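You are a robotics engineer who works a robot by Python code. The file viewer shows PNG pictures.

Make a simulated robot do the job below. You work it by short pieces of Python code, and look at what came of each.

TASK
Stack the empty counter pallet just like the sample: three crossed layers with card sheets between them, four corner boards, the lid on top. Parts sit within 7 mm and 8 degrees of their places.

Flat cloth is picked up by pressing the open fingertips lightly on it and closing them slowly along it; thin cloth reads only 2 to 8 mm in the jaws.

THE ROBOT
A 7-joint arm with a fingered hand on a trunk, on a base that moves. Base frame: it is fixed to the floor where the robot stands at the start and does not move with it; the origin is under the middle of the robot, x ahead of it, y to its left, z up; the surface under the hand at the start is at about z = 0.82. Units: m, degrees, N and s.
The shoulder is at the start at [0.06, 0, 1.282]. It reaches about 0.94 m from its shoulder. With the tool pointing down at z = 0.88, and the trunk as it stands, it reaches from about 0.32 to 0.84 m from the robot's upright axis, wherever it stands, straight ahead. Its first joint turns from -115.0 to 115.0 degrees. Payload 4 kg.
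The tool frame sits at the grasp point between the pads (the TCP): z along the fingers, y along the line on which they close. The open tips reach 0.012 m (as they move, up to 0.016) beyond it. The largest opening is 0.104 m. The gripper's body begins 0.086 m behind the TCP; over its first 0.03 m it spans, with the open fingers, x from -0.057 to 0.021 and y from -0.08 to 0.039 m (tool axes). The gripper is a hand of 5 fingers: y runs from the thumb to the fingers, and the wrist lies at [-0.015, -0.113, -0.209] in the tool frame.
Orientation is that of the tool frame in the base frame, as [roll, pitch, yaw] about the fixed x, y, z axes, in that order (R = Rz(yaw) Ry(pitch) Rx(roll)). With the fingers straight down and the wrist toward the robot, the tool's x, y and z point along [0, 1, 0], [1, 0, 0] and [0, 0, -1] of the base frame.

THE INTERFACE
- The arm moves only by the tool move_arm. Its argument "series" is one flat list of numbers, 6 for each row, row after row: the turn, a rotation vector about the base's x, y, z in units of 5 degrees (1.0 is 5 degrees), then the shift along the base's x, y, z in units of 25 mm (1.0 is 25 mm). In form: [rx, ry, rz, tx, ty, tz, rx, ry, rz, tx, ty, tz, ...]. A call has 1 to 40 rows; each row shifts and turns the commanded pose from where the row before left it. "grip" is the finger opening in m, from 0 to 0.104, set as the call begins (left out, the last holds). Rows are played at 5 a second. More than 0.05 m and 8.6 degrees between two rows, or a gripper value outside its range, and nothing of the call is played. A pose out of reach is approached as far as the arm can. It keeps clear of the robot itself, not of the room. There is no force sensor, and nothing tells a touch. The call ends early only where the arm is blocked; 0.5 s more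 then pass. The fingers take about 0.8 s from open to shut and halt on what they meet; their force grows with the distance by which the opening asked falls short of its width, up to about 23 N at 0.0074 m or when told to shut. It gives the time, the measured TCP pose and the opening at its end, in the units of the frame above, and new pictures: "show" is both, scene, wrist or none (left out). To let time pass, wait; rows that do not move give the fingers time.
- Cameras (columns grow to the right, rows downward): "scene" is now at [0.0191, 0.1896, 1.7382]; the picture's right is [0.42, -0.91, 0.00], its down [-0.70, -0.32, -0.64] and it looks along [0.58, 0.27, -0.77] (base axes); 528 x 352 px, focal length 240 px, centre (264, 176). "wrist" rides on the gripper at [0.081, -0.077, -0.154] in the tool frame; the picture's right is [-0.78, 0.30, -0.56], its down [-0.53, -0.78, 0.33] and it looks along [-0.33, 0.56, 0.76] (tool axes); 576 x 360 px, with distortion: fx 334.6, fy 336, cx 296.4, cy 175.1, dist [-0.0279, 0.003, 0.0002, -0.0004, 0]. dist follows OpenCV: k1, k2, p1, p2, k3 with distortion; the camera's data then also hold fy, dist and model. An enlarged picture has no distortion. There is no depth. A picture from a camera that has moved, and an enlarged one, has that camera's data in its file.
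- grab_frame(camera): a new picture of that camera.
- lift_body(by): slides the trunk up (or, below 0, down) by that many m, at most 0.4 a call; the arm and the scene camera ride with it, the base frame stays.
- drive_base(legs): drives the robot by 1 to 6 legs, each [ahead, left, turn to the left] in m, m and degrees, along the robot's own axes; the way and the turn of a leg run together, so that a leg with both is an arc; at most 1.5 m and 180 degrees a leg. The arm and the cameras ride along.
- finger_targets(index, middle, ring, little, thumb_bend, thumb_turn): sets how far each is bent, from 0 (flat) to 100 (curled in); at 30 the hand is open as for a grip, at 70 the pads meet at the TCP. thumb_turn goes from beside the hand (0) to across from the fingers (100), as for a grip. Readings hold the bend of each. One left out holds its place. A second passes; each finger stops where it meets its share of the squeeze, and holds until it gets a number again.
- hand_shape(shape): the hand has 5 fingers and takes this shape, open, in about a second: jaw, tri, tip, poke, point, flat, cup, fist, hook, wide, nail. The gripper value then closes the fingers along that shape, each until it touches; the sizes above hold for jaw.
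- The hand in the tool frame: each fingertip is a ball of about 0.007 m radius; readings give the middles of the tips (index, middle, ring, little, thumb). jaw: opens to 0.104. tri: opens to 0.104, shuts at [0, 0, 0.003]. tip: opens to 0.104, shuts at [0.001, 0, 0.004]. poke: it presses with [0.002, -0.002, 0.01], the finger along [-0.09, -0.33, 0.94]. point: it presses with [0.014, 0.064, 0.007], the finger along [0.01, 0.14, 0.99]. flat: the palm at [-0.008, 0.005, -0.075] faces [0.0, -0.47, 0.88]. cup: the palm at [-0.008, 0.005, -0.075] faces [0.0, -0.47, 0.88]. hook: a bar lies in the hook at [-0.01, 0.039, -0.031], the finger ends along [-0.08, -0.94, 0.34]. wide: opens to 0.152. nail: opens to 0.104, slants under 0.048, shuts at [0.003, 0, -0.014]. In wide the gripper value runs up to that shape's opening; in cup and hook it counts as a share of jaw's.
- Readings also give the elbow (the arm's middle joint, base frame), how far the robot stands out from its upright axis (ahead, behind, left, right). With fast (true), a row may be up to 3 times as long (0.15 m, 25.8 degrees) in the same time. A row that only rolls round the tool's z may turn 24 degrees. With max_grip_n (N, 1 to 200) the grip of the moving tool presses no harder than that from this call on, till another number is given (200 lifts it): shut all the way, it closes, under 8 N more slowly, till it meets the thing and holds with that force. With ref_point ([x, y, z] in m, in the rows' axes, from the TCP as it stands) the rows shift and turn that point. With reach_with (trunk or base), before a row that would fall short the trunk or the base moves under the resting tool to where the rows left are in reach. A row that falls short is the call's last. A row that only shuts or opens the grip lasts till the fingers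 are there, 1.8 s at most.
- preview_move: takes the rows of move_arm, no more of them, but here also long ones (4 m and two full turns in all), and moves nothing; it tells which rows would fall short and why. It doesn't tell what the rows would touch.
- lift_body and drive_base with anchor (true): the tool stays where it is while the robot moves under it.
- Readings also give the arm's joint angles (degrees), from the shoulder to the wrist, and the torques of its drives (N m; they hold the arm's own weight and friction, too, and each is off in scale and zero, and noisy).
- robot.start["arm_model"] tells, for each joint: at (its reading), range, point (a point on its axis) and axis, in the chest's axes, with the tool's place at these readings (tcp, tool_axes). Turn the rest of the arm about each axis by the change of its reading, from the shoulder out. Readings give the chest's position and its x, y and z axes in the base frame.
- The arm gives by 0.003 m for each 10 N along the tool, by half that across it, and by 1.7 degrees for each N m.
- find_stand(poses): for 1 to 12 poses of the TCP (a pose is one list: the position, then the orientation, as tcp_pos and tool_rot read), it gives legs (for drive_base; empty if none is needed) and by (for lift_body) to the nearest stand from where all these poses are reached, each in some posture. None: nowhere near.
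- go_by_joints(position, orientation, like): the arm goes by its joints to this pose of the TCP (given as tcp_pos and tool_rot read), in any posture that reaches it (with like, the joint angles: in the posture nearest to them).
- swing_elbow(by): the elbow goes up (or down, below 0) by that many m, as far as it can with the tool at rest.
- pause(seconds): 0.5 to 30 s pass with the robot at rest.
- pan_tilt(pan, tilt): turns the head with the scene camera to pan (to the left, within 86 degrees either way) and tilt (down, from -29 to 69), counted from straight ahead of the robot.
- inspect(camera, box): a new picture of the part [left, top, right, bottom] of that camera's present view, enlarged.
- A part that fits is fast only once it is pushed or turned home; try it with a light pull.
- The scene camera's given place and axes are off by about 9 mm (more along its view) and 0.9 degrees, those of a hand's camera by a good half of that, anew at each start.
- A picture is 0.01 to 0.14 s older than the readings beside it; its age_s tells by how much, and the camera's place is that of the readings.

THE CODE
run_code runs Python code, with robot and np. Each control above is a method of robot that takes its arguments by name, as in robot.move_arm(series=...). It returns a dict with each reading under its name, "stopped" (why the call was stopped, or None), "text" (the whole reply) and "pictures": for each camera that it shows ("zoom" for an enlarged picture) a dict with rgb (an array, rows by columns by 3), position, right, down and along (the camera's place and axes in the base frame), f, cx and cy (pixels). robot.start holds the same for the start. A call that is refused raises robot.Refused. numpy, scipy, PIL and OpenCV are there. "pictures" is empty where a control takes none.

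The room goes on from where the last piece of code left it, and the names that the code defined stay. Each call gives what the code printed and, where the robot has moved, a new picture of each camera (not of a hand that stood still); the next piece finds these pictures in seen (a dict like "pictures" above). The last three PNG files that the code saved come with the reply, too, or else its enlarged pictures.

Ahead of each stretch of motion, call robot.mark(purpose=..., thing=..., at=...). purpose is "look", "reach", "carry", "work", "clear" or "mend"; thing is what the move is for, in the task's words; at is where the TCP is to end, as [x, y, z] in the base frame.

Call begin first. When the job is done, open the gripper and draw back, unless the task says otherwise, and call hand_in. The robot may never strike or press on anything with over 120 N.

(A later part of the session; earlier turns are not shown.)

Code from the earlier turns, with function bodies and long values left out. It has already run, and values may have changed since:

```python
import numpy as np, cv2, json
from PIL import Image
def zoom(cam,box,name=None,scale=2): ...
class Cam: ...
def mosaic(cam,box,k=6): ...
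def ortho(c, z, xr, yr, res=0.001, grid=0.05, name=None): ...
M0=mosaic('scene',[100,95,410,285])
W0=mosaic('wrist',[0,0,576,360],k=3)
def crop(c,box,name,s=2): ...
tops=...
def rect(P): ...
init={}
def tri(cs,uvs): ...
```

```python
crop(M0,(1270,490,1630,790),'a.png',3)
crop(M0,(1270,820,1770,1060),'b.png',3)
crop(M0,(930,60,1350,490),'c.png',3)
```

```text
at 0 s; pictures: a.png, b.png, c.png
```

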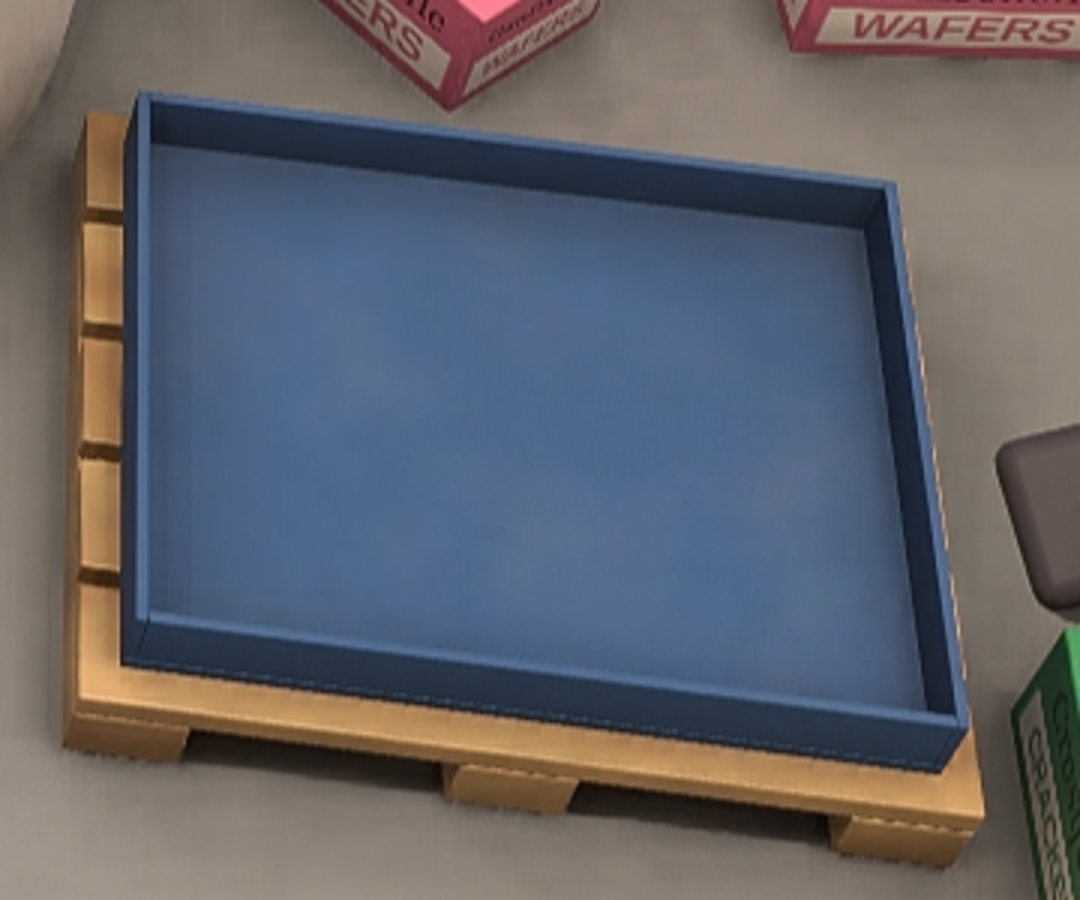

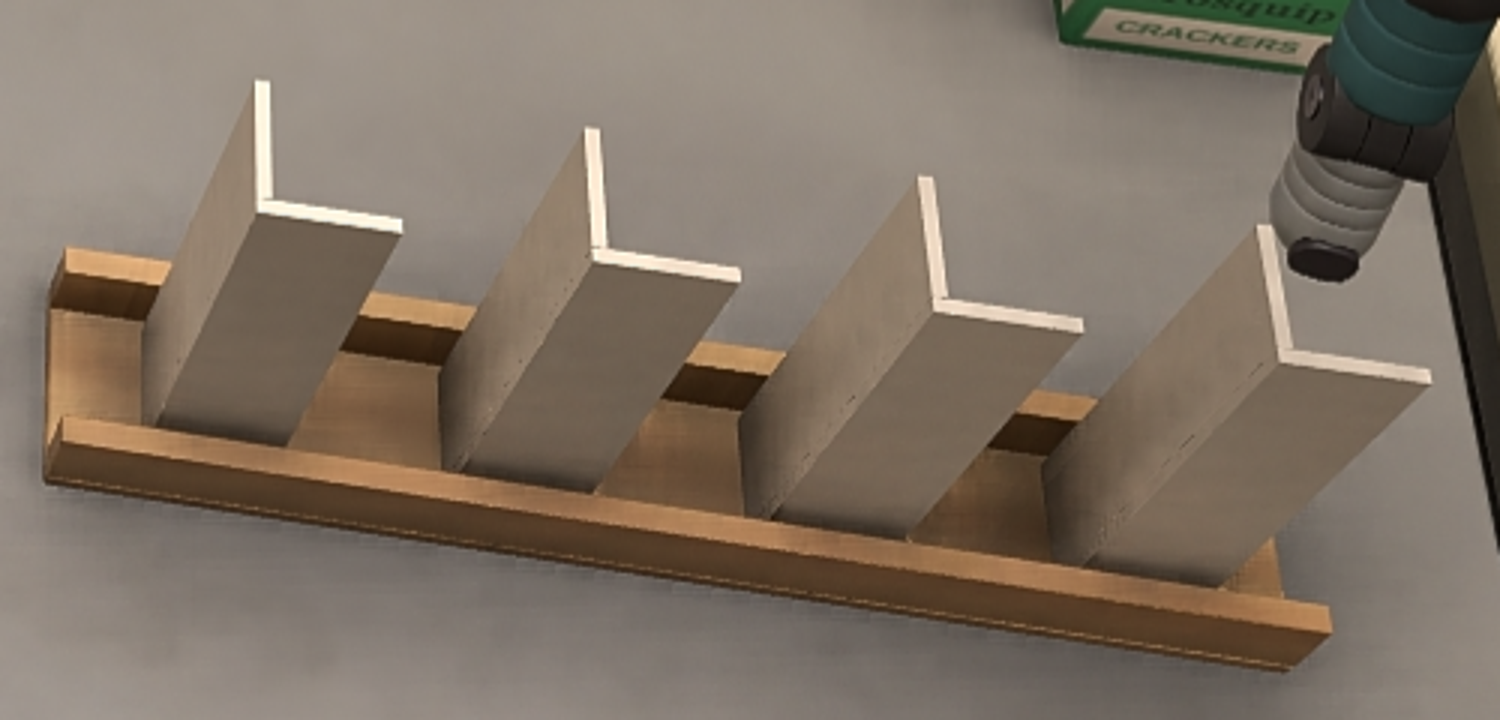

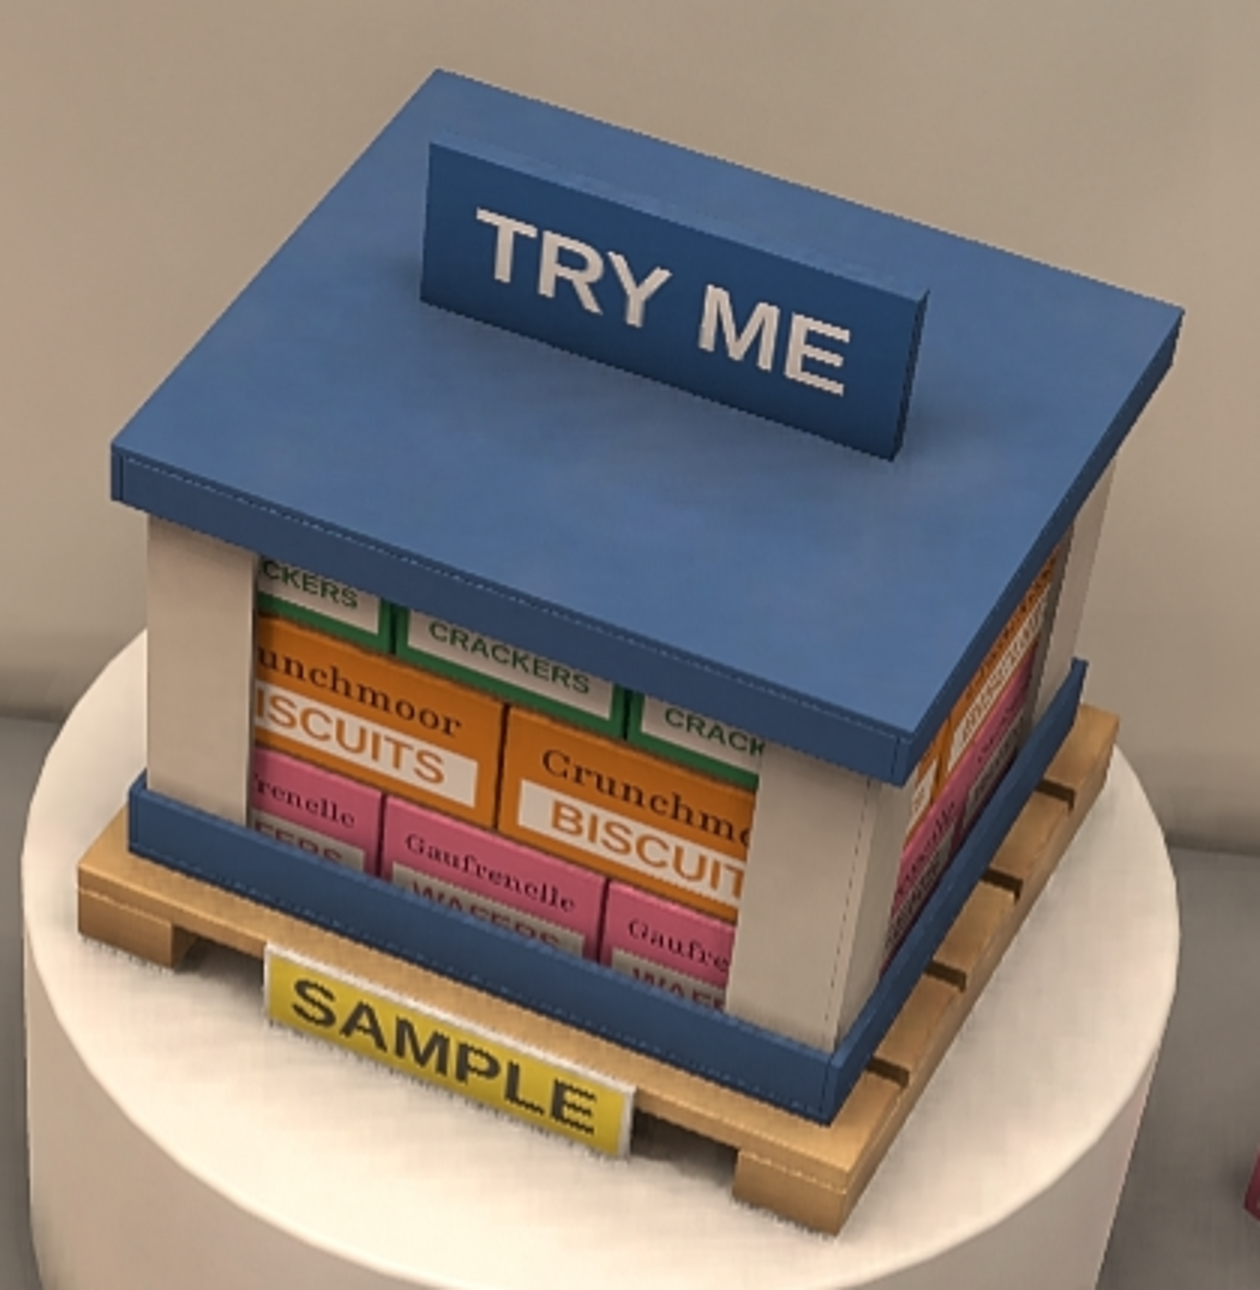

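```python
lib=r'''
import numpy as np, cv2, copy
from scipy.optimize import least_squares
from scipy.ndimage import map_coordinates, gaussian_filter
def Rz(d):
    a=np.radians(d); c,s=np.cos(a),np.sin(a); return np.array([[c,-s,0],[s,c,0],[0,0,1.]])
def rv(v): return cv2.Rodrigues(np.radians(np.array(v,float)))[0]
def cub_edges(lo,hi):
    E=[]
    for ax in range(3):
        o=[i for i in range(3) if i!=ax]
        for i in (0,1):
            for j in (0,1):
                a=[0,0,0];a[o[0]]=(lo,hi)[i][o[0]];a[o[1]]=(lo,hi)[j][o[1]];b=list(a);a[ax]=lo[ax];b[ax]=hi[ax];E.append((a,b))
    return E
def ring(a,b,z): 
    c=[(-a,-b,z),(a,-b,z),(a,b,z),(-a,b,z)]; return [(c[i],c[(i+1)%4]) for i in range(4)]
def posts(a,b,z0,z1): return [((i*a,j*b,z0),(i*a,j*b,z1)) for i in(-1,1) for j in(-1,1)]
TYPED={'box':['L','W','H'],'tray':['pa','pb','ph','ta','tb','tw','th','tf'],'lid':['la','lb','lh','hl','ht','hh'],'sheet':['sa','sb','st'],'board':['bl','bt','bh']}
def geom(t,P):
    if t=='box':
        lo,hi=(-P['L']/2,-P['W']/2,0),(P['L']/2,P['W']/2,P['H']); return np.array(cub_edges(lo,hi),float),[(lo,hi)]
    if t=='sheet':
        lo,hi=(-P['sa']/2,-P['sb']/2,0),(P['sa']/2,P['sb']/2,P['st']); return np.array(ring(hi[0],hi[1],hi[2]),float),[(lo,hi)]
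    if t=='tray':
        pa,pb,ph,a,b,w,h,f=[P[k] for k in TYPED['tray']]; a/=2;b/=2;pa/=2;pb/=2
        E=ring(a,b,ph+h)+ring(a-w,b-w,ph+h)+ring(a-w,b-w,ph+f)+ring(a,b,ph)+posts(a,b,ph,ph+h)+ring(pa,pb,ph)+posts(pa,pb,0,ph)
        E+=[((-pa,-pb,0),(-pa,-pb+0.024,0)),((-pa,pb-0.024,0),(-pa,pb,0)),((-pa,-pb,0),(pa,-pb,0)),((-pa,pb,0),(pa,pb,0))]
        C=[((-pa,-pb,0),(pa,pb,ph)),((-a,-b,ph),(a,b,ph+f)),((-a,-b,ph),(-a+w,b,ph+h)),((a-w,-b,ph),(a,b,ph+h)),((-a,-b,ph),(a,-b+w,ph+h)),((-a,b-w,ph),(a,b,ph+h))]
        return np.array(E,float),C
    if t=='lid':
        a,b,h,hl,ht,hh=[P[k] for k in TYPED['lid']]
        c1=((-a/2,-b/2,0),(a/2,b/2,h)); c2=((-ht/2,-hl/2,h),(ht/2,hl/2,h+hh))
        return np.array(cub_edges(*c1)+cub_edges(*c2),float),[c1,c2]
    if t=='board':   # origin: outer corner at the foot, legs along +x and +y
        l,w,h=[P[k] for k in TYPED['board']]
        pts=[(0,0),(l,0),(l,w),(w,w),(w,l),(0,l)]
        E=[(pts[i]+(h,),pts[(i+1)%6]+(h,)) for i in range(6)]+[(p+(0,),p+(h,)) for p in pts]+[(pts[i]+(0,),pts[(i+1)%6]+(0,)) for i in (0,2,3,5)]
        return np.array(E,float),[((0,0,0),(l,w,h)),((0,0,0),(w,l,h))]
POSEK=['x','y','z','yaw','rx','ry']
def addobj(n,t,x,y,yaw,z=0.,rx=0.,ry=0.):
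    OBJ[n]=t
    for k,v in zip(POSEK,(x,y,z,yaw,rx,ry)): P[n+'.'+k]=float(v)
def opose(n,P):
    R=Rz(P[n+'.yaw'])
    if P[n+'.rx'] or P[n+'.ry']: R=rv([P[n+'.rx'],P[n+'.ry'],0])@R
    return R,np.array([P[n+'.x'],P[n+'.y'],P['zt']+P[n+'.z']])
def addview(n,cam,kind,stand,objs,mask=None,rd=None):
    VIEW[n]=dict(cam=cam,kind=kind,stand=stand,objs=list(objs),obs={},pts=[],mask=mask,rd=rd)
    for i in range(6): P['%s.v%d'%(n,i)]=0.; PRI['%s.v%d'%(n,i)]=(0,0.0006 if i<3 else 0.12)
    if stand+'.s0' not in P:
        for i in range(3): P['%s.s%d'%(stand,i)]=0.; PRI['%s.s%d'%(stand,i)]=(0,0.004 if i<2 else 0.4)
def campose(n,P):
    v=VIEW[n]; c=v['cam']; k=v['kind']
    d=np.array([P['%s.c%d'%(k,i)]+P['%s.v%d'%(n,i)] for i in range(6)])
    pos=c.pos+d[:3]@c.R; R=rv(d[3:]).T@c.R
    s=v['stand']; Q=Rz(P[s+'.s2']); o=np.array([0.6,0.3,0])
    return Q@(pos-o)+o+np.array([P[s+'.s0'],P[s+'.s1'],0]),R@Q.T
def vcam(n):
    c=copy.copy(VIEW[n]['cam']); c.pos,c.R=campose(n,P); return c
def wedges(n,P):
    E,C=geom(OBJ[n],P); R,t=opose(n,P); return E@R.T+t
def visible(X,pos,objs,eps=0.0004):
    vis=np.ones(len(X),bool)
    for n in objs:
        _,C=geom(OBJ[n],P); R,t=opose(n,P); o=(pos-t)@R; d=(X-t)@R-o; d[np.abs(d)<1e-9]=1e-9
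        for lo,hi in C:
            t0=(np.array(lo)+eps*0.3-o)/d; t1=(np.array(hi)-eps*0.3-o)/d
            tn=np.minimum(t0,t1).max(1); tf=np.maximum(t0,t1).min(1)
            vis&=~((tn<tf)&(tn<1)&(tf>0))
    return vis
def measure(vn,objs=None,r=4,step=7,thr=5,show=False):
    v=VIEW[vn]; c=vcam(vn)
    if 'sm' not in v or v['sm'] is None: v['sm']=cv2.GaussianBlur(c.rgb,(0,0),0.7)
    im=v['sm']; Hh,Ww=im.shape[:2]; tot=0
    for n in (objs or v['objs']):
        E=wedges(n,P); ids=[];Xs=[];dirs=[]
        for i,(a,b) in enumerate(E):
            if min((a-c.pos)@c.R[2],(b-c.pos)@c.R[2])<0.03: continue
            ua,ub=c.proj([a,b]); ln=np.linalg.norm(ub-ua)
            if ln<12: continue
            m=int(min(max(2,(ln-8)/step),30)); ts=np.linspace(5/ln,1-5/ln,m)
            for t in ts: ids.append(i);Xs.append(a+(b-a)*t);dirs.append((ub-ua)/ln)
        v['obs'].pop(n,None)
        if not ids: continue
        ids=np.array(ids);Xs=np.array(Xs);dirs=np.array(dirs); U=c.proj(Xs)
        ok=visible(Xs,c.pos,v['objs'])&(U[:,0]>r+5)&(U[:,0]<Ww-r-5)&(U[:,1]>r+5)&(U[:,1]<Hh-r-5)
        if v['mask'] is not None:
            ui=np.clip(U,0,[Ww-1,Hh-1]).astype(int); ok&=~v['mask'][ui[:,1],ui[:,0]]
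        ids,U,dirs=ids[ok],U[ok],dirs[ok]
        if len(ids)==0: continue
        N=np.c_[-dirs[:,1],dirs[:,0]]; s=np.arange(-r-1,r+1.01,0.5); al=np.arange(-3,3.1,1.5)
        G=U[:,None,None,:]+s[None,:,None,None]*N[:,None,None,:]+al[None,None,:,None]*dirs[:,None,None,:]-0.5
        G=G.astype(np.float32).reshape(len(U),-1,2)
        pr=cv2.remap(im.astype(np.float32) if False else im,G[...,0],G[...,1],cv2.INTER_LINEAR).astype(float).reshape(len(U),len(s),len(al),3).mean(2)
        g=np.linalg.norm(pr[:,3:]-pr[:,:-3],axis=2)/1.5; sg=(s[3:]+s[:-3])/2
        gw=g*np.exp(-0.5*(sg/(0.75*r))**2)
        pk=np.zeros_like(g,bool); pk[:,1:-1]=(g[:,1:-1]>=g[:,:-2])&(g[:,1:-1]>g[:,2:])
        j=np.where(pk,gw,0).argmax(1); a_=np.arange(len(U)); good=pk[a_,j]&(g[a_,j]>thr); j=np.clip(j,1,len(sg)-2)
        y0,y1,y2=g[a_,j-1],g[a_,j],g[a_,j+1]; off=sg[j]+0.5*np.clip(0.5*(y0-y2)/np.minimum(y0-2*y1+y2,-1e-6),-1,1)
        Mq=U+N*off[:,None]
        if good.sum(): v['obs'][n]=(ids[good],Mq[good]); tot+=good.sum()
    return tot
def res_vo(vn,n,P,cp=None):
    v=VIEW[vn]; c=v['cam']; pos,R=cp or campose(vn,P); out=[]
    E=wedges(n,P); q=(E-pos)@R.T; u=q[...,:2]/q[...,2:]*np.array([c.f,c.fy])+np.array([c.cx,c.cy])
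    if n in v['obs']:
        ids,Mq=v['obs'][n]; a=u[ids,0]; d=u[ids,1]-a; d=d/np.linalg.norm(d,axis=1)[:,None]; e=Mq-a
        out.append(d[:,0]*e[:,1]-d[:,1]*e[:,0])
    for (m,fn,uv) in v['pts']:
        if m==n:
            Ro,t=opose(n,P); q=(Ro@np.array(fn(P),float)+t-pos)@R.T
            out.append(q[:2]/q[2]*np.array([c.f,c.fy])+np.array([c.cx,c.cy])-np.array(uv))
    return np.concatenate(out) if out else np.zeros(0)
def fit(free,views,iters=8,sig=1.0,fs=0.8,verbose=True,cov=False):
    free=[k for k in dict.fromkeys(free) if k in P]; idx={k:i for i,k in enumerate(free)}
    pairs=[(vn,n) for vn in views for n in VIEW[vn]['objs'] if n in VIEW[vn]['obs'] or any(p[0]==n for p in VIEW[vn]['pts'])]
    for it in range(iters):
        Hs=np.zeros((len(free),)*2); gs=np.zeros(len(free)); allr=[]
        for vn,n in pairs:
            v=VIEW[vn]
            ko=[k for k in [n+'.'+q for q in POSEK]+TYPED[OBJ[n]]+['zt'] if k in idx]
            kc=[k for k in ['%s.c%d'%(v['kind'],i) for i in range(6)]+['%s.v%d'%(vn,i) for i in range(6)]+['%s.s%d'%(v['stand'],i) for i in range(3)] if k in idx]
            ks=ko+kc
            if not ks: continue
            cp=campose(vn,P); r0=res_vo(vn,n,P,cp); allr.append(r0); J=np.zeros((len(r0),len(ks)))
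            for j,k in enumerate(ks):
                h=1e-6; o=P[k]; P[k]=o+h; J[:,j]=(res_vo(vn,n,P,cp if j<len(ko) else None)-r0)/h; P[k]=o
            w=1/(1+(r0/fs)**2)/sig**2*v.get('w',0.25); ii=[idx[k] for k in ks]
            Hs[np.ix_(ii,ii)]+=J.T@(J*w[:,None]); gs[ii]+=J.T@(w*r0)
        for k,i in idx.items():
            if k in PRI: m,s=PRI[k]; Hs[i,i]+=1/s**2; gs[i]+=(P[k]-m)/s**2
            else: Hs[i,i]+=1/(20. if k.split('.')[-1] in('yaw','rx','ry') else 0.03)**2
        dx=-np.linalg.solve(Hs,gs)
        for k,i in idx.items(): P[k]+=dx[i]
    r=np.concatenate(allr)
    if verbose: print('fit n',len(r),'med|r| %.2f'%np.median(np.abs(r)),'out>2: %.2f'%np.mean(np.abs(r)>2))
    if cov: return dict(zip(free,np.sqrt(np.diag(np.linalg.inv(Hs)))))
def draw(vn,name,box=None,s=1,objs=None,pts=True):
    v=VIEW[vn]; c=vcam(vn); im=c.rgb
    if box is None: box=(0,0,im.shape[1],im.shape[0])
    box=[int(max(0,box[0])),int(max(0,box[1])),int(min(im.shape[1],box[2])),int(min(im.shape[0],box[3]))]
    im=cv2.resize(im[box[1]:box[3],box[0]:box[2]],None,fx=s,fy=s,interpolation=cv2.INTER_CUBIC if s>=1 else cv2.INTER_AREA); o=np.array(box[:2])
    for n in (v['objs'] if objs is None else objs):
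        for a,b in wedges(n,P):
            if min((a-c.pos)@c.R[2],(b-c.pos)@c.R[2])<0.03: continue
            m=int(min(200,max(3,np.linalg.norm(np.diff(c.proj([a,b]),axis=0))*s/5))); X=a+(b-a)*np.linspace(0,1,m)[:,None]
            for u in (c.proj(X[visible(X,c.pos,v['objs'])].reshape(-1,3))-o)*s-0.5:
                if 0<=u[0]<im.shape[1]-1 and 0<=u[1]<im.shape[0]-1: im[int(round(u[1])),int(round(u[0]))]=(255,255,0); cv2.circle(im,(int(u[0]*16),int(u[1]*16)),10,(255,255,0),-1,cv2.LINE_AA,4)
    Image.fromarray(im).save(name)
def pk(ns,ks=('x','y','yaw')): return [n+'.'+k for n in ns for k in ks]
def ck(kind): return ['%s.c%d'%(kind,i) for i in range(6)]
def vk(vs): return ['%s.v%d'%(n,i) for n in vs for i in range(6)]
def sk(ss): return ['%s.s%d'%(n,i) for n in ss for i in range(3)]
def show(ks): print({k:round(P[k],4) for k in ks})
def showo(ns):
    for n in ns: print(n,[round(P[n+'.'+k],4) for k in POSEK])
'''
open('lib.py','w').write(lib); exec(lib)
P={'zt':0.82,'L':0.084,'W':0.056,'H':0.036,'pa':0.178,'pb':0.21,'ph':0.02,'ta':0.161,'tb':0.192,'tw':0.003,'th':0.022,'tf':0.002,
 'la':0.166,'lb':0.196,'lh':0.015,'hl':0.12,'ht':0.006,'hh':0.04,'sa':0.141,'sb':0.171,'st':0.002,'bl':0.032,'bt':0.003,'bh':0.11}
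PRI={'zt':(0.82,0.01)}; OBJ={}; VIEW={}
for kind,s in (('scene',1),('wrist',0.55)):
    for i in range(6): P['%s.c%d'%(kind,i)]=0.; PRI['%s.c%d'%(kind,i)]=(0,s*(0.005 if i<2 else 0.008 if i==2 else 0.6))
for k,v in init.items(): addobj(k,'box',*v)
addobj('tray','tray',0.7078,0.132,15.9); addobj('lid','lid',0.5037,0.3452,106)
addobj('s1','sheet',0.647,0.9376,19.5,0.018); addobj('s2','sheet',0.6974,0.7229,15.6,0.018)
addobj('Stray','tray',0.78,0.42,-5,0.12); addobj('Slid','lid',0.78,0.42,-5,0.24)
for i,(x,y) in enumerate([(0.435,0.14),(0.455,0.08),(0.47,0.02),(0.49,-0.04)]): addobj('b%d'%i,'board',x,y,-74,0.004)
ALL=list(OBJ)
addview('M0',M0,'scene','A',ALL); addview('W0',W0,'wrist','A',['tray','pD','pE','gE','b0','b1','b2','b3'])
def cp_(o,s): return lambda u,v:(o[0]+u/s,o[1]+v/s)
A=cp_((1270,490),3); B=cp_((1270,820),3); C=cp_((930,60),3)
T=lambda i,j,lev:(lambda P:(i*P['ta']/2,j*P['tb']/2,P['ph']+P['th']*lev))
Pl=lambda i,j,lev:(lambda P:(i*P['pa']/2,j*P['pb']/2,P['ph']*lev))
Ld=lambda i,j,lev:(lambda P:(i*P['la']/2,j*P['lb']/2,P['lh']*lev))
Hd=lambda i,j,lev:(lambda P:(i*P['ht']/2,j*P['hl']/2,P['lh']+P['hh']*lev))
Bd=lambda i,j,lev:(lambda P:(i*P['bl'],j*P['bl'],P['bh']*lev))
pts=[('tray',T(1,1,1),A(137,92)),('tray',T(1,-1,1),A(897,183)),('tray',T(-1,-1,1),A(969,727)),('tray',T(-1,1,1),A(135,620)),('tray',T(-1,1,0),A(122,663)),('tray',T(-1,-1,0),A(940,772)),
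('tray',Pl(-1,1,1),A(78,697)),('tray',Pl(-1,1,0),A(63,747)),('tray',Pl(-1,-1,1),A(986,815)),('tray',Pl(-1,-1,0),A(950,866)),('tray',Pl(1,1,1),A(87,113)),
('Stray',T(-1,1,1),C(128,790)),('Stray',T(-1,1,0),C(129,851)),('Stray',T(-1,-1,1),C(836,1068)),('Stray',T(-1,-1,0),C(830,1124)),('Stray',T(1,-1,1),C(1088,662)),
('Stray',Pl(-1,1,1),C(78,866)),('Stray',Pl(-1,1,0),C(79,932)),('Stray',Pl(-1,-1,1),C(850,1172)),('Stray',Pl(-1,-1,0),C(840,1236)),('Stray',Pl(1,-1,1),C(1120,715)),
('Slid',Ld(-1,1,1),C(110,445)),('Slid',Ld(-1,1,0),C(112,498)),('Slid',Ld(-1,-1,1),C(912,737)),('Slid',Ld(-1,-1,0),C(905,788)),('Slid',Ld(1,-1,1),C(1184,309)),('Slid',Ld(1,1,1),C(437,68)),
('Slid',Hd(-1,1,1),C(430,143)),('Slid',Hd(-1,1,0),C(420,299)),('Slid',Hd(-1,-1,1),C(917,303)),('Slid',Hd(-1,-1,0),C(892,460)),('Slid',Hd(1,-1,1),C(929,290)),
('lid',Ld(1,-1,1),(975,625)),('lid',Ld(-1,-1,1),(1197,653)),('lid',Ld(-1,1,1),(1178,902)),('lid',Ld(1,1,1),(931,866))]
for n,(c0,cy_,cx_) in zip(['b0','b1','b2','b3'],[((258,211),(254,80),(402,234)),((593,260),(584,128),(741,282)),((934,310),(918,177),(1083,333)),((1279,361),(1256,226),(1433,384))]):
    pts+=[(n,Bd(0,0,1),B(*c0)),(n,Bd(0,1,1),B(*cy_)),(n,Bd(1,0,1),B(*cx_))]
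pts+=[('b0',Bd(0,1,0),B(142,343)),('b1',Bd(0,1,0),B(439,372))][:0]
VIEW['M0']['pts']=pts
VIEW['W0']['pts']=[('tray',T(1,1,1),(337,30)),('tray',T(1,-1,1),(716,209)),('tray',T(-1,-1,1),(673,465)),('tray',T(-1,1,1),(217,313)),('tray',Pl(-1,1,0),(179,380)),
('b0',Bd(0,0,1),(38,752)),('b0',Bd(0,1,1),(84,660)),('b0',Bd(1,0,1),(168,769)),('b1',Bd(0,0,1),(313,792)),('b1',Bd(0,1,1),(340,696)),('b1',Bd(1,0,1),(418,804)),('b2',Bd(0,0,1),(538,821)),('b2',Bd(0,1,1),(553,734)),('b2',Bd(1,0,1),(622,833))]
BD=['b0','b1','b2','b3']; BOX=list(init)
free=pk(['tray','lid']+BD)+pk(['Stray','Slid'],('x','y','z','yaw'))+['pa','pb','ph','ta','tb','th','lh','hl','ht','hh','bl','bh','la','lb']+ck('scene')+ck('wrist')+['zt']
fit(free,['M0','W0'],iters=20,fs=10)
show([k for k in free if '.' not in k]+ck('scene')+ck('wrist')); showo(['tray','lid','Stray','Slid']+BD)
draw('M0','a.png')
```

```text
fit n 124 med|r| 0.47 out>2: 0.01
{'pa': np.float64(0.1792), 'pb': np.float64(0.2093), 'ph': np.float64(0.0244), 'ta': np.float64(0.1595), 'tb': np.float64(0.1903), 'th': np.float64(0.0216), 'lh': np.float64(0.0158), 'hl': np.float64(0.1199), 'ht': np.float64(0.0047), 'hh': np.float64(0.0447), 'bl': np.float64(0.0277), 'bh': np.float64(0.1209), 'la': np.float64(0.1666), 'lb': np.float64(0.1971), 'zt': np.float64(0.8119), 'scene.c0': np.float64(0.0028), 'scene.c1': np.float64(0.0044), 'scene.c2': np.float64(-0.0), 'scene.c3': np.float64(-0.0645), 'scene.c4': np.float64(-0.4649), 'scene.c5': np.float64(-0.7876), 'wrist.c0': np.float64(0.0001), 'wrist.c1': np.float64(-0.0016), 'wrist.c2': np.float64(-0.0031), 'wrist.c3': np.float64(-0.304), 'wrist.c4': np.float64(0.0427), 'wrist.c5': np.float64(0.2874)}
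tray [np.float64(0.7068), np.float64(0.1361), 0.0, np.float64(16.9526), 0.0, 0.0]
lid [np.float64(0.5015), np.float64(0.347), 0.0, np.float64(106.9094), 0.0, 0.0]
Stray [np.float64(0.7885), np.float64(0.4268), np.float64(0.1313), np.float64(-3.2747), 0.0, 0.0]
Slid [np.float64(0.7901), np.float64(0.4269), np.float64(0.2703), np.float64(-3.2676), 0.0, 0.0]
b0 [np.float64(0.4327), np.float64(0.1409), 0.004, np.float64(-73.0052), 0.0, 0.0]
b1 [np.float64(0.4511), np.float64(0.08), 0.004, np.float64(-72.1368), 0.0, 0.0]
b2 [np.float64(0.4699), np.float64(0.0186), 0.004, np.float64(-72.6458), 0.0, 0.0]
b3 [np.float64(0.4881), np.float64(-0.0428), 0.004, np.float64(-73.0224), 0.0, 0.0]
at 0 s; pictures: a.png
```

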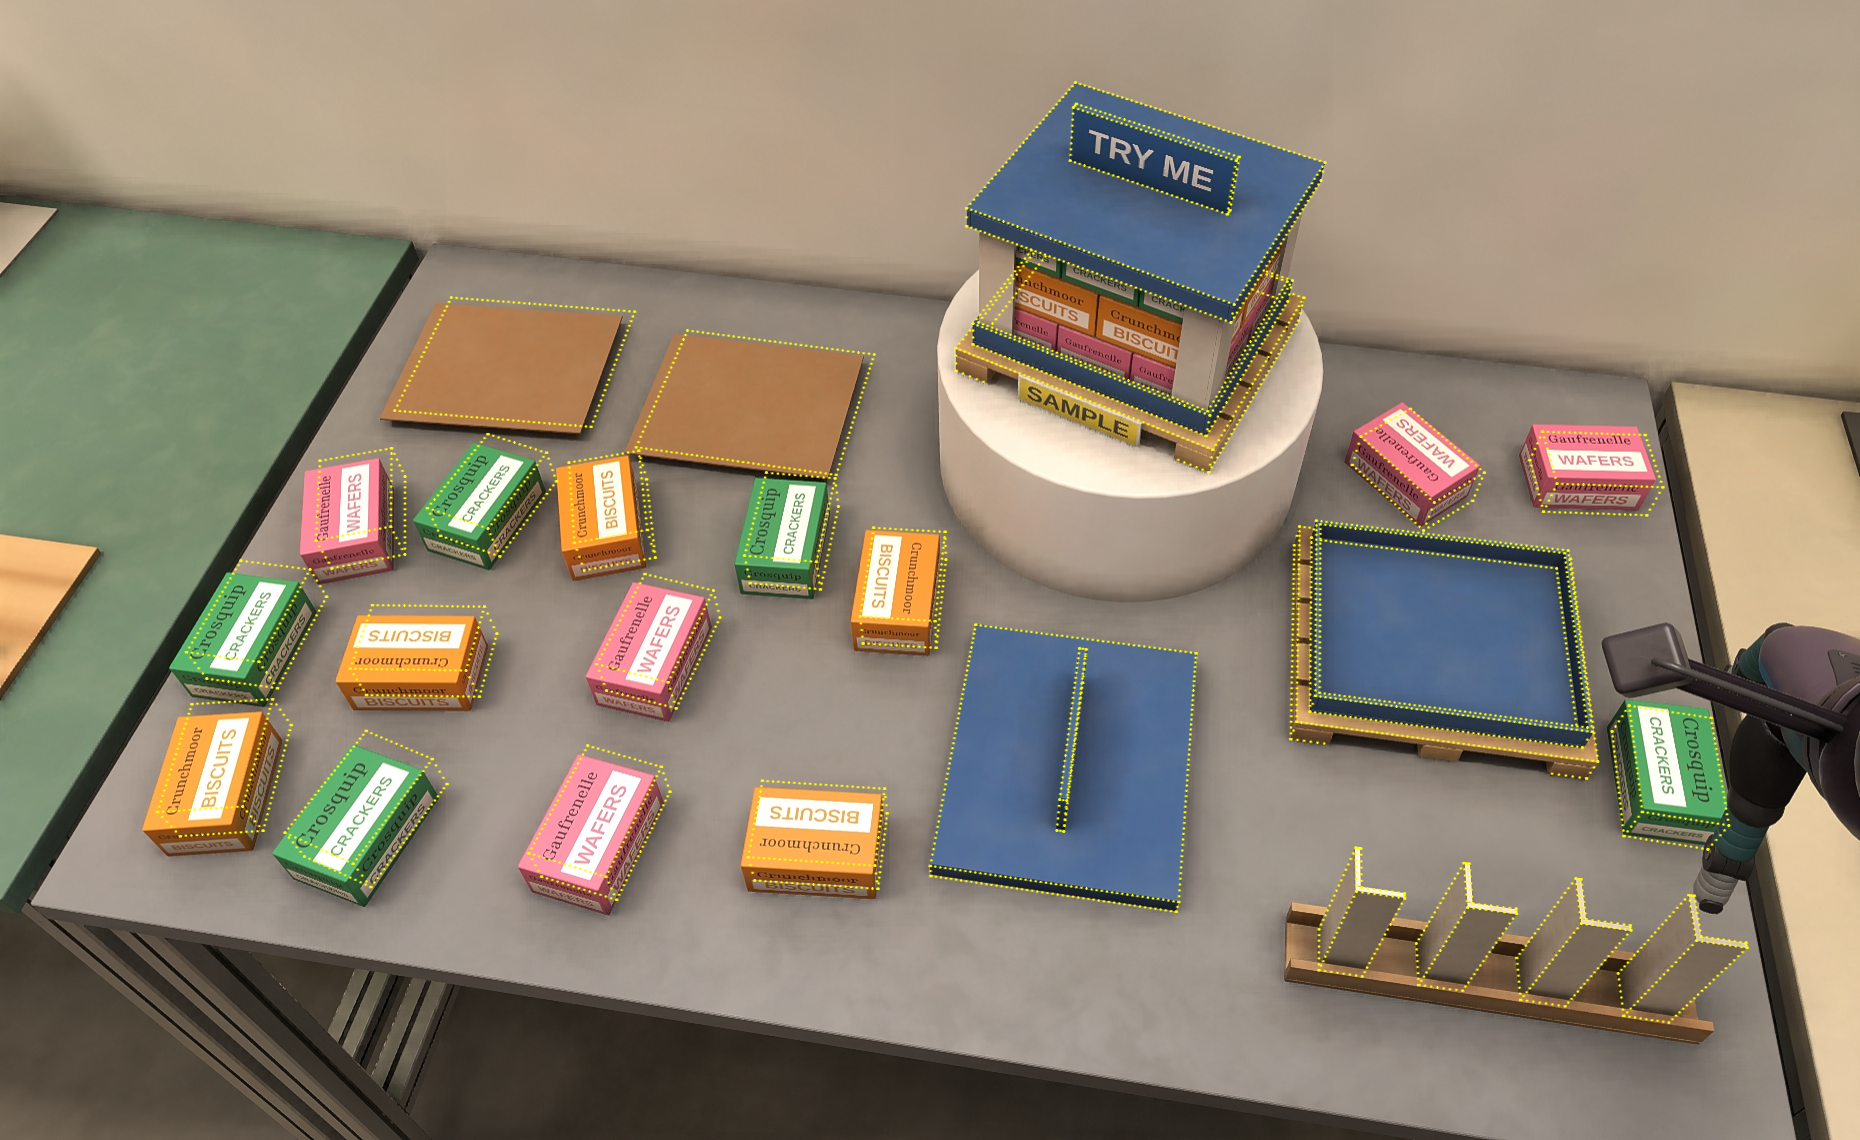

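```python
def show(ks): print({k:round(float(P[k]),4) for k in ks})
def showo(ns):
    for n in ns: print(n,[round(float(P[n+'.'+k]),4) for k in POSEK])
c=vcam('M0'); P['H']=0.04
for k,v in tops.items():
    cc,la,lb,yaw=rect(c.onz(v,P['zt']+P['H'])); addobj(k,'box',cc[0],cc[1],yaw)
for k,v in (('s1',[(435,304),(622,316),(580,433),(380,419)]),('s2',[(674,334),(863,356),(828,478),(625,453)])):
    cc,la,lb,yaw=rect(c.onz(v,P['zt']+0.02)); addobj(k,'sheet',cc[0],cc[1],yaw-90,0.018); print(la,lb)
def slots(layer,gap=0.001):
    L,W=P['L'],P['W']; D=L+W+gap; s=1 if layer%2==0 else -1
    three=[(s*(-D/2+L/2),j*(W+gap),0) for j in(1,0,-1)]
    two=[(s*(D/2-W/2),j*(L/2+gap*0.75),90) for j in(1,-1)]
    return three+two
def intray(tn,a,b,yaw):
    R,t=opose(tn,P); p=R@np.array([a,b,0])+t; return p[0],p[1],P[tn+'.yaw']+yaw
SB=[]
for l in range(3):
    for i,sl in enumerate(slots(l)):
        n='S%d%d'%(l,i); addobj(n,'box',*intray('Stray',*sl),z=P['Stray.z']+P['ph']+P['tf']+l*(P['H']+0.002)); SB.append(n)
SC=[]
for i,(sa,sb,yw) in enumerate([(-1,1,-90),(-1,-1,0),(1,-1,90),(1,1,180)]):
    n='Sb%d'%i; addobj(n,'board',*intray('Stray',sa*0.0745,sb*0.0895,yw),z=P['Stray.z']+P['ph']+P['tf']); SC.append(n)
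VIEW['M0']['objs']=ALL+SB+SC
m=np.zeros(M0.rgb.shape[:2],np.uint8); cv2.fillPoly(m,[np.array([(1595,615),(1860,600),(1860,900),(1690,920),(1700,830),(1735,720),(1610,705)])],1); VIEW['M0']['mask']=m>0
DIMS=['L','W','H','pa','pb','ph','ta','tb','tw','th','tf','la','lb','lh','hl','ht','hh','sa','sb','bl','bt','bh']
PRI['s1.z']=(0.018,0.005);PRI['s2.z']=(0.018,0.005);PRI['tf']=(0.002,0.002)
free=pk(BOX+['tray','lid']+BD)+pk(['Stray','Slid','s1','s2'],('x','y','z','yaw'))+DIMS+ck('scene')+ck('wrist')+['zt']
for r in (5,4,3,3):
    measure('M0',ALL,r=r); measure('W0',r=r+2)
    fit(free,['M0','W0'],iters=3)
show(DIMS+['zt']+ck('scene')+ck('wrist')); showo(ALL)
draw('M0','a.png',(900,50,1800,1100),1.3); draw('W0','b.png',(0,0,900,950),1.3); draw('M0','c.png',(120,280,960,930),1.5)
```

```text
0.17274544618810705 0.1419300820357804
0.1722373657922158 0.14205655000540102
fit n 3896 med|r| 0.29 out>2: 0.15
fit n 3899 med|r| 0.22 out>2: 0.10
fit n 3895 med|r| 0.15 out>2: 0.07
fit n 3894 med|r| 0.13 out>2: 0.05
{'L': 0.0871, 'W': 0.058, 'H': 0.0346, 'pa': 0.1814, 'pb': 0.2099, 'ph': 0.0249, 'ta': 0.1608, 'tb': 0.1911, 'tw': 0.0027, 'th': 0.0214, 'tf': 0.0041, 'la': 0.1667, 'lb': 0.1968, 'lh': 0.0164, 'hl': 0.1201, 'ht': 0.0051, 'hh': 0.0447, 'sa': 0.1433, 'sb': 0.1727, 'bl': 0.0279, 'bt': 0.0033, 'bh': 0.1223, 'zt': 0.8122, 'scene.c0': 0.0018, 'scene.c1': 0.0068, 'scene.c2': 0.0002, 'scene.c3': 0.128, 'scene.c4': -0.3824, 'scene.c5': -1.0033, 'wrist.c0': 0.0005, 'wrist.c1': -0.0022, 'wrist.c2': -0.0031, 'wrist.c3': -0.2244, 'wrist.c4': 0.1976, 'wrist.c5': 0.34}
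pA [0.4445, 0.9505, 0.0, 40.1412, 0.0, 0.0]
gA [0.5033, 0.8653, 0.0, 6.1407, 0.0, 0.0]
oA [0.5354, 0.7714, 0.0, 39.5115, 0.0, 0.0]
gB [0.5819, 0.6289, 0.0, 21.0591, 0.0, 0.0]
oB [0.5744, 0.5232, 0.0, 21.6873, 0.0, 0.0]
gC [0.3226, 0.9421, 0.0, 17.2624, 0.0, 0.0]
oC [0.3608, 0.8145, 0.0, 115.76, 0.0, 0.0]
pB [0.4462, 0.6631, 0.0, 11.7256, 0.0, 0.0]
oD [0.2222, 0.8733, 0.0, 30.3595, 0.0, 0.0]
gD [0.2412, 0.7625, 0.0, 5.5045, 0.0, 0.0]
pC [0.3055, 0.6143, 0.0, 9.2084, 0.0, 0.0]
oE [0.3654, 0.4755, 0.0, 112.3798, 0.0, 0.0]
pD [0.8775, 0.2005, 0.0, 61.3643, 0.0, 0.0]
pE [0.9381, 0.0687, 0.0, 114.1349, 0.0, 0.0]
gE [0.6745, -0.0374, 0.0, 17.6442, 0.0, 0.0]
tray [0.7094, 0.1358, 0.0, 17.0849, 0.0, 0.0]
lid [0.5037, 0.3467, 0.0, 106.8862, 0.0, 0.0]
s1 [0.6361, 0.9429, 0.0183, 20.6049, 0.0, 0.0]
s2 [0.6915, 0.7296, 0.0177, 16.8734, 0.0, 0.0]
Stray [0.7915, 0.4276, 0.1298, -3.1113, 0.0, 0.0]
Slid [0.7899, 0.4272, 0.2713, -3.1106, 0.0, 0.0]
b0 [0.4337, 0.141, 0.004, -72.7005, 0.0, 0.0]
b1 [0.4524, 0.0798, 0.004, -73.0009, 0.0, 0.0]
b2 [0.4709, 0.0185, 0.004, -72.9085, 0.0, 0.0]
b3 [0.4895, -0.0428, 0.004, -72.8272, 0.0, 0.0]
at 0 s; pictures: a.png, b.png, c.png
```

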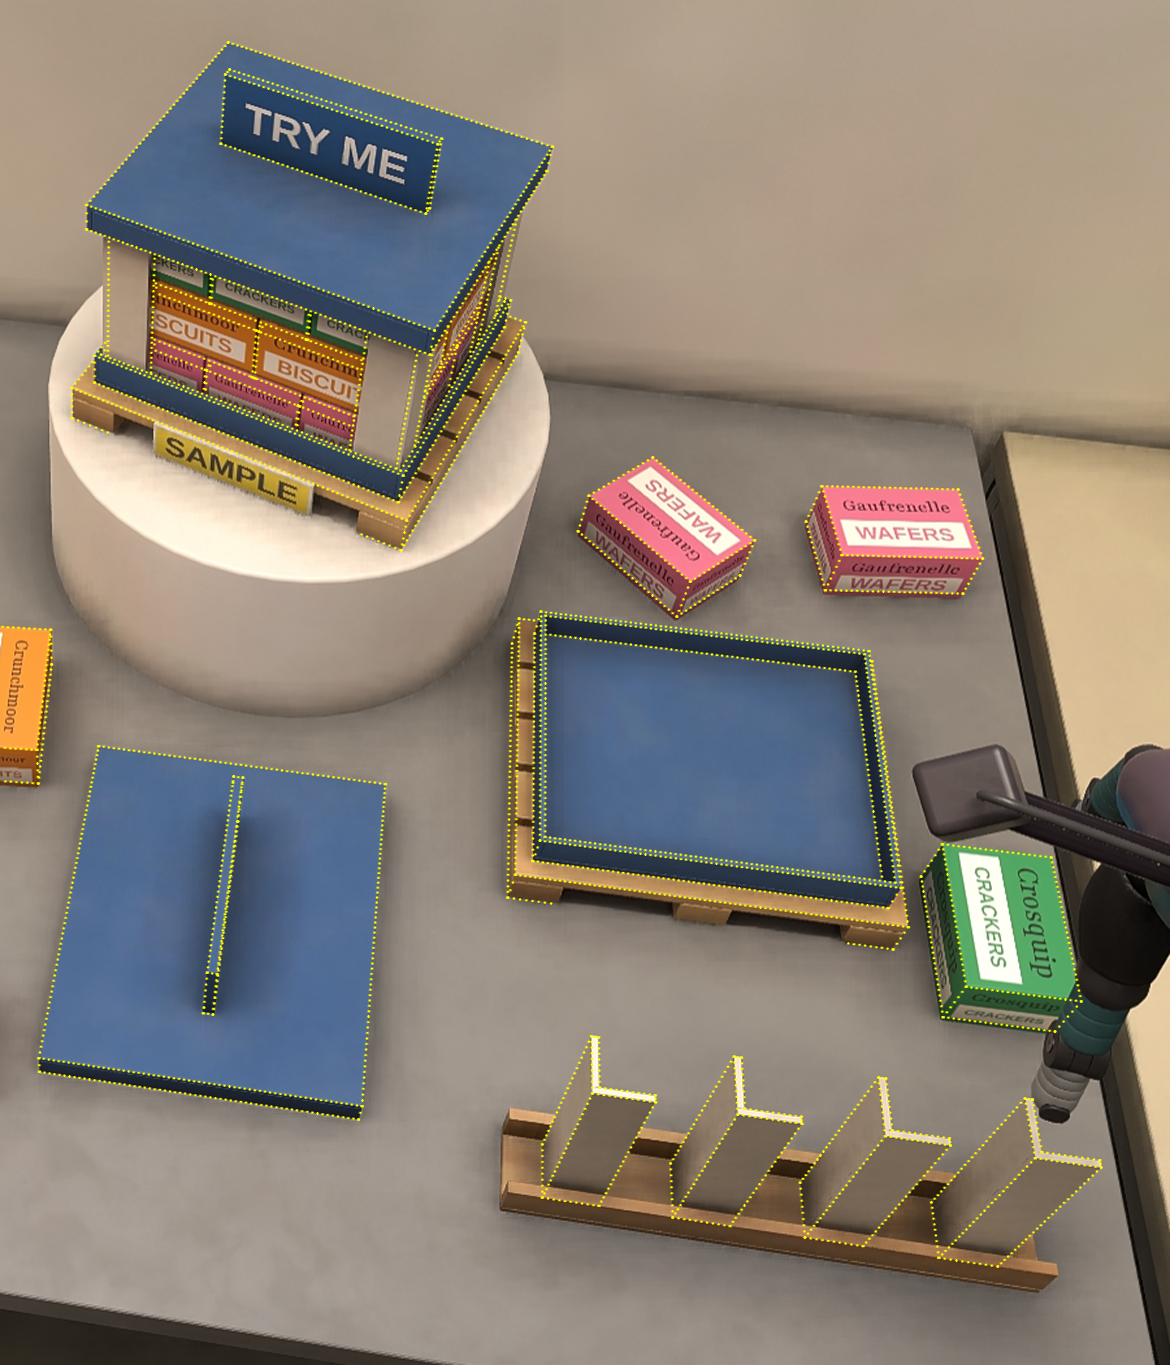

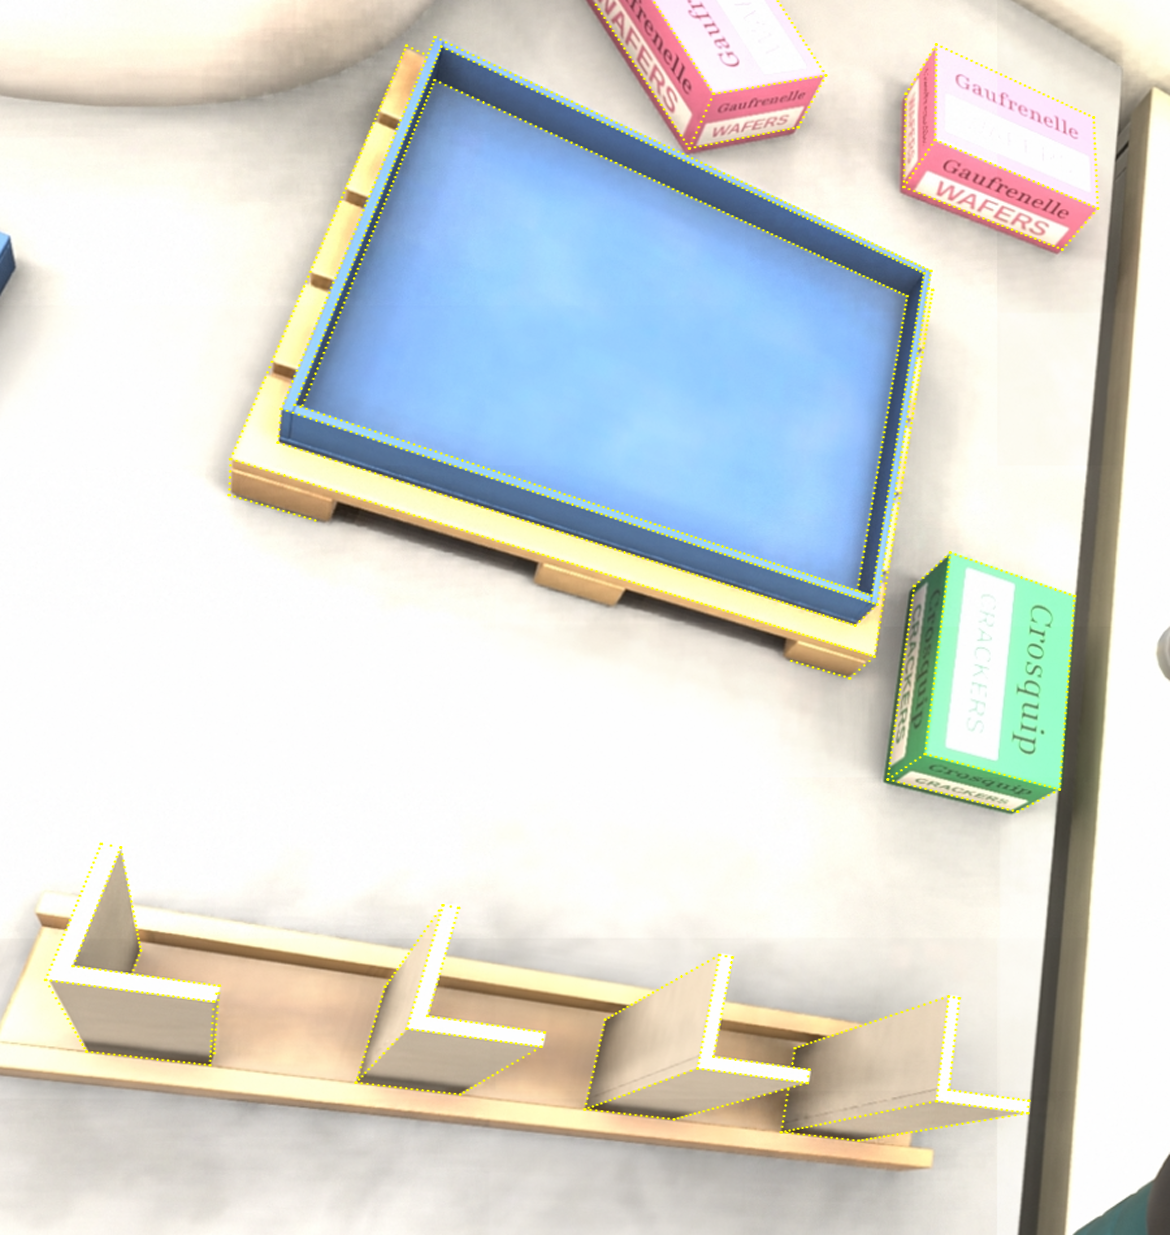

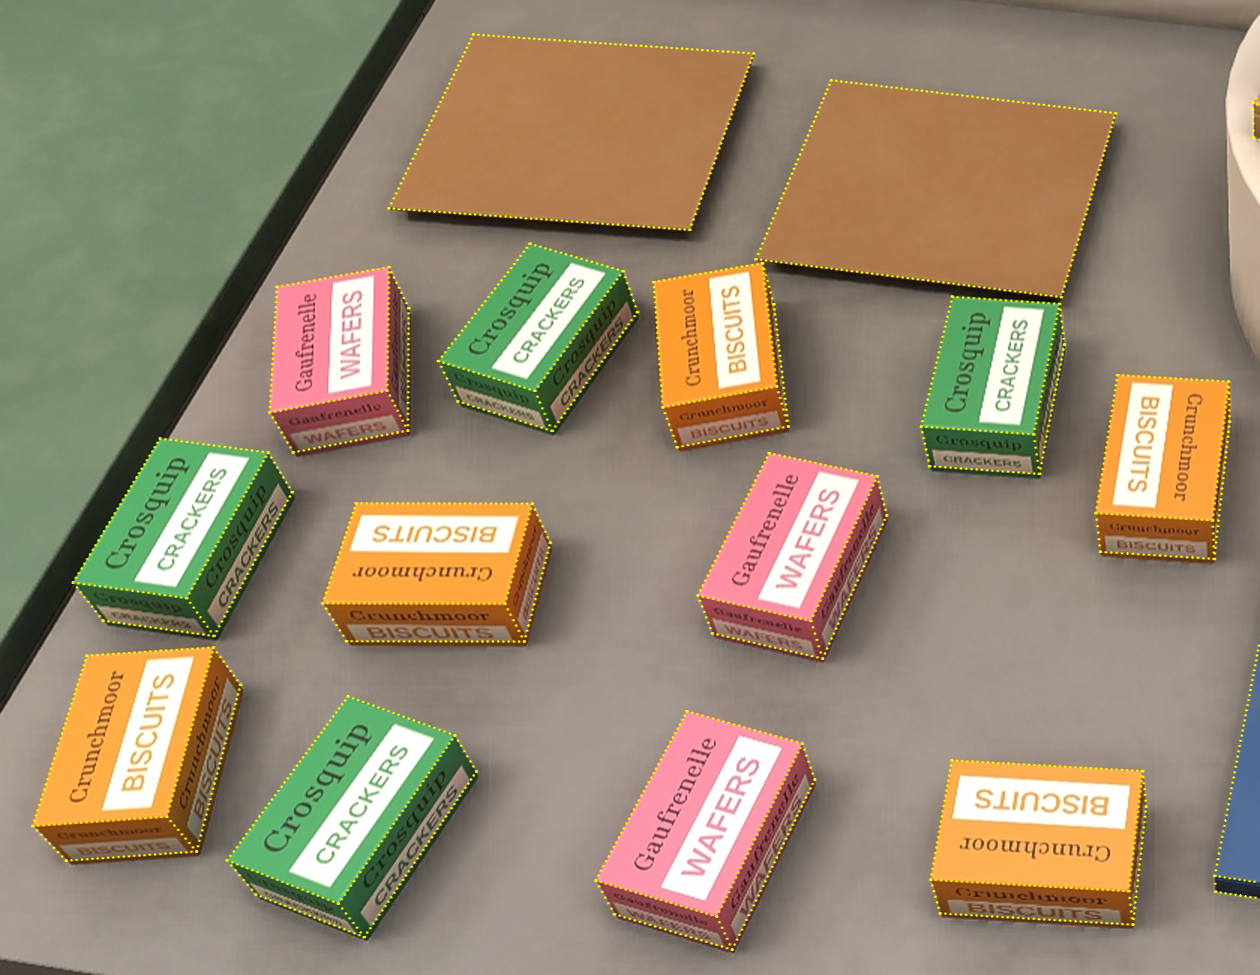

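```python
for l in range(3):
    for i,sl in enumerate(slots(l)):
        addobj('S%d%d'%(l,i),'box',*intray('Stray',*sl),z=P['Stray.z']+P['ph']+P['tf']+l*(P['H']+0.002))
for i,(sa,sb,yw) in enumerate([(-1,1,-90),(-1,-1,0),(1,-1,90),(1,1,180)]):
    addobj('Sb%d'%i,'board',*intray('Stray',sa*0.0765,sb*0.0915,yw),z=P['Stray.z']+P['ph']+P['tf'])
draw('M0','a.png',(950,180,1330,480),3.5)
c=vcam('M0'); TH=17.0
def uv(p): return (Rz(-TH)@np.r_[p[:2],0])[:2]
def xy(u,v): return (Rz(TH)@np.array([u,v,0]))[:2]
for nm,px in dict(fl=(32,903),fm=(1150,1052),bl=(432,243),br=(1648,380),r=(1790,1100)).items(): print(nm,uv(c.onz(px,P['zt'])[0]))
for px in [(938,345),(1323,375),(1150,497)]: print('ped',np.linalg.norm(c.onz(px,P['zt']+P['Stray.z'])[0][:2]-[P['Stray.x'],P['Stray.y']]))
for n in ALL: print(n,uv(np.array([P[n+'.x'],P[n+'.y']])),round(P[n+'.yaw']-TH,1))
zoom('scene',[220,200,448,352],'b.png'); zoom('scene',[360,100,528,212],'c.png');
```

```text
fl [0.3723 0.8573]
fm [0.3894 0.111 ]
bl [1.0496 0.8573]
br [ 1.0453 -0.2819]
r [ 0.421  -0.2815]
ped 0.14975093208899334
ped 0.14917926392518577
ped 0.1525450495272318
pA [0.703 0.779] 23.1
gA [0.7342 0.6803] -10.9
oA [0.7375 0.5812] 22.5
gB [0.7404 0.4312] 4.1
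oB [0.7023 0.3324] 4.7
gC [0.5839 0.8066] 0.3
oC [0.5831 0.6735] 98.8
pB [0.6206 0.5036] -5.3
oD [0.4678 0.7702] 13.4
gD [0.4536 0.6587] -11.5
pC [0.4718 0.4982] -7.8
oE [0.4885 0.3479] 95.4
pD [ 0.8978 -0.0648] 44.4
pE [ 0.9172 -0.2086] 97.1
gE [ 0.6341 -0.233 ] 0.6
tray [ 0.7181 -0.0775] 0.1
lid [0.5831 0.1843] 89.9
s1 [0.8839 0.7158] 3.6
s2 [0.8746 0.4956] -0.1
Stray [0.8819 0.1775] -20.1
Slid [0.8803 0.1776] -20.1
b0 [0.456  0.0081] -89.7
b1 [ 0.4559 -0.0559] -90.0
b2 [ 0.4558 -0.12  ] -89.9
b3 [ 0.4556 -0.184 ] -89.8
at 0 s; pictures: a.png, b.png, c.png
```

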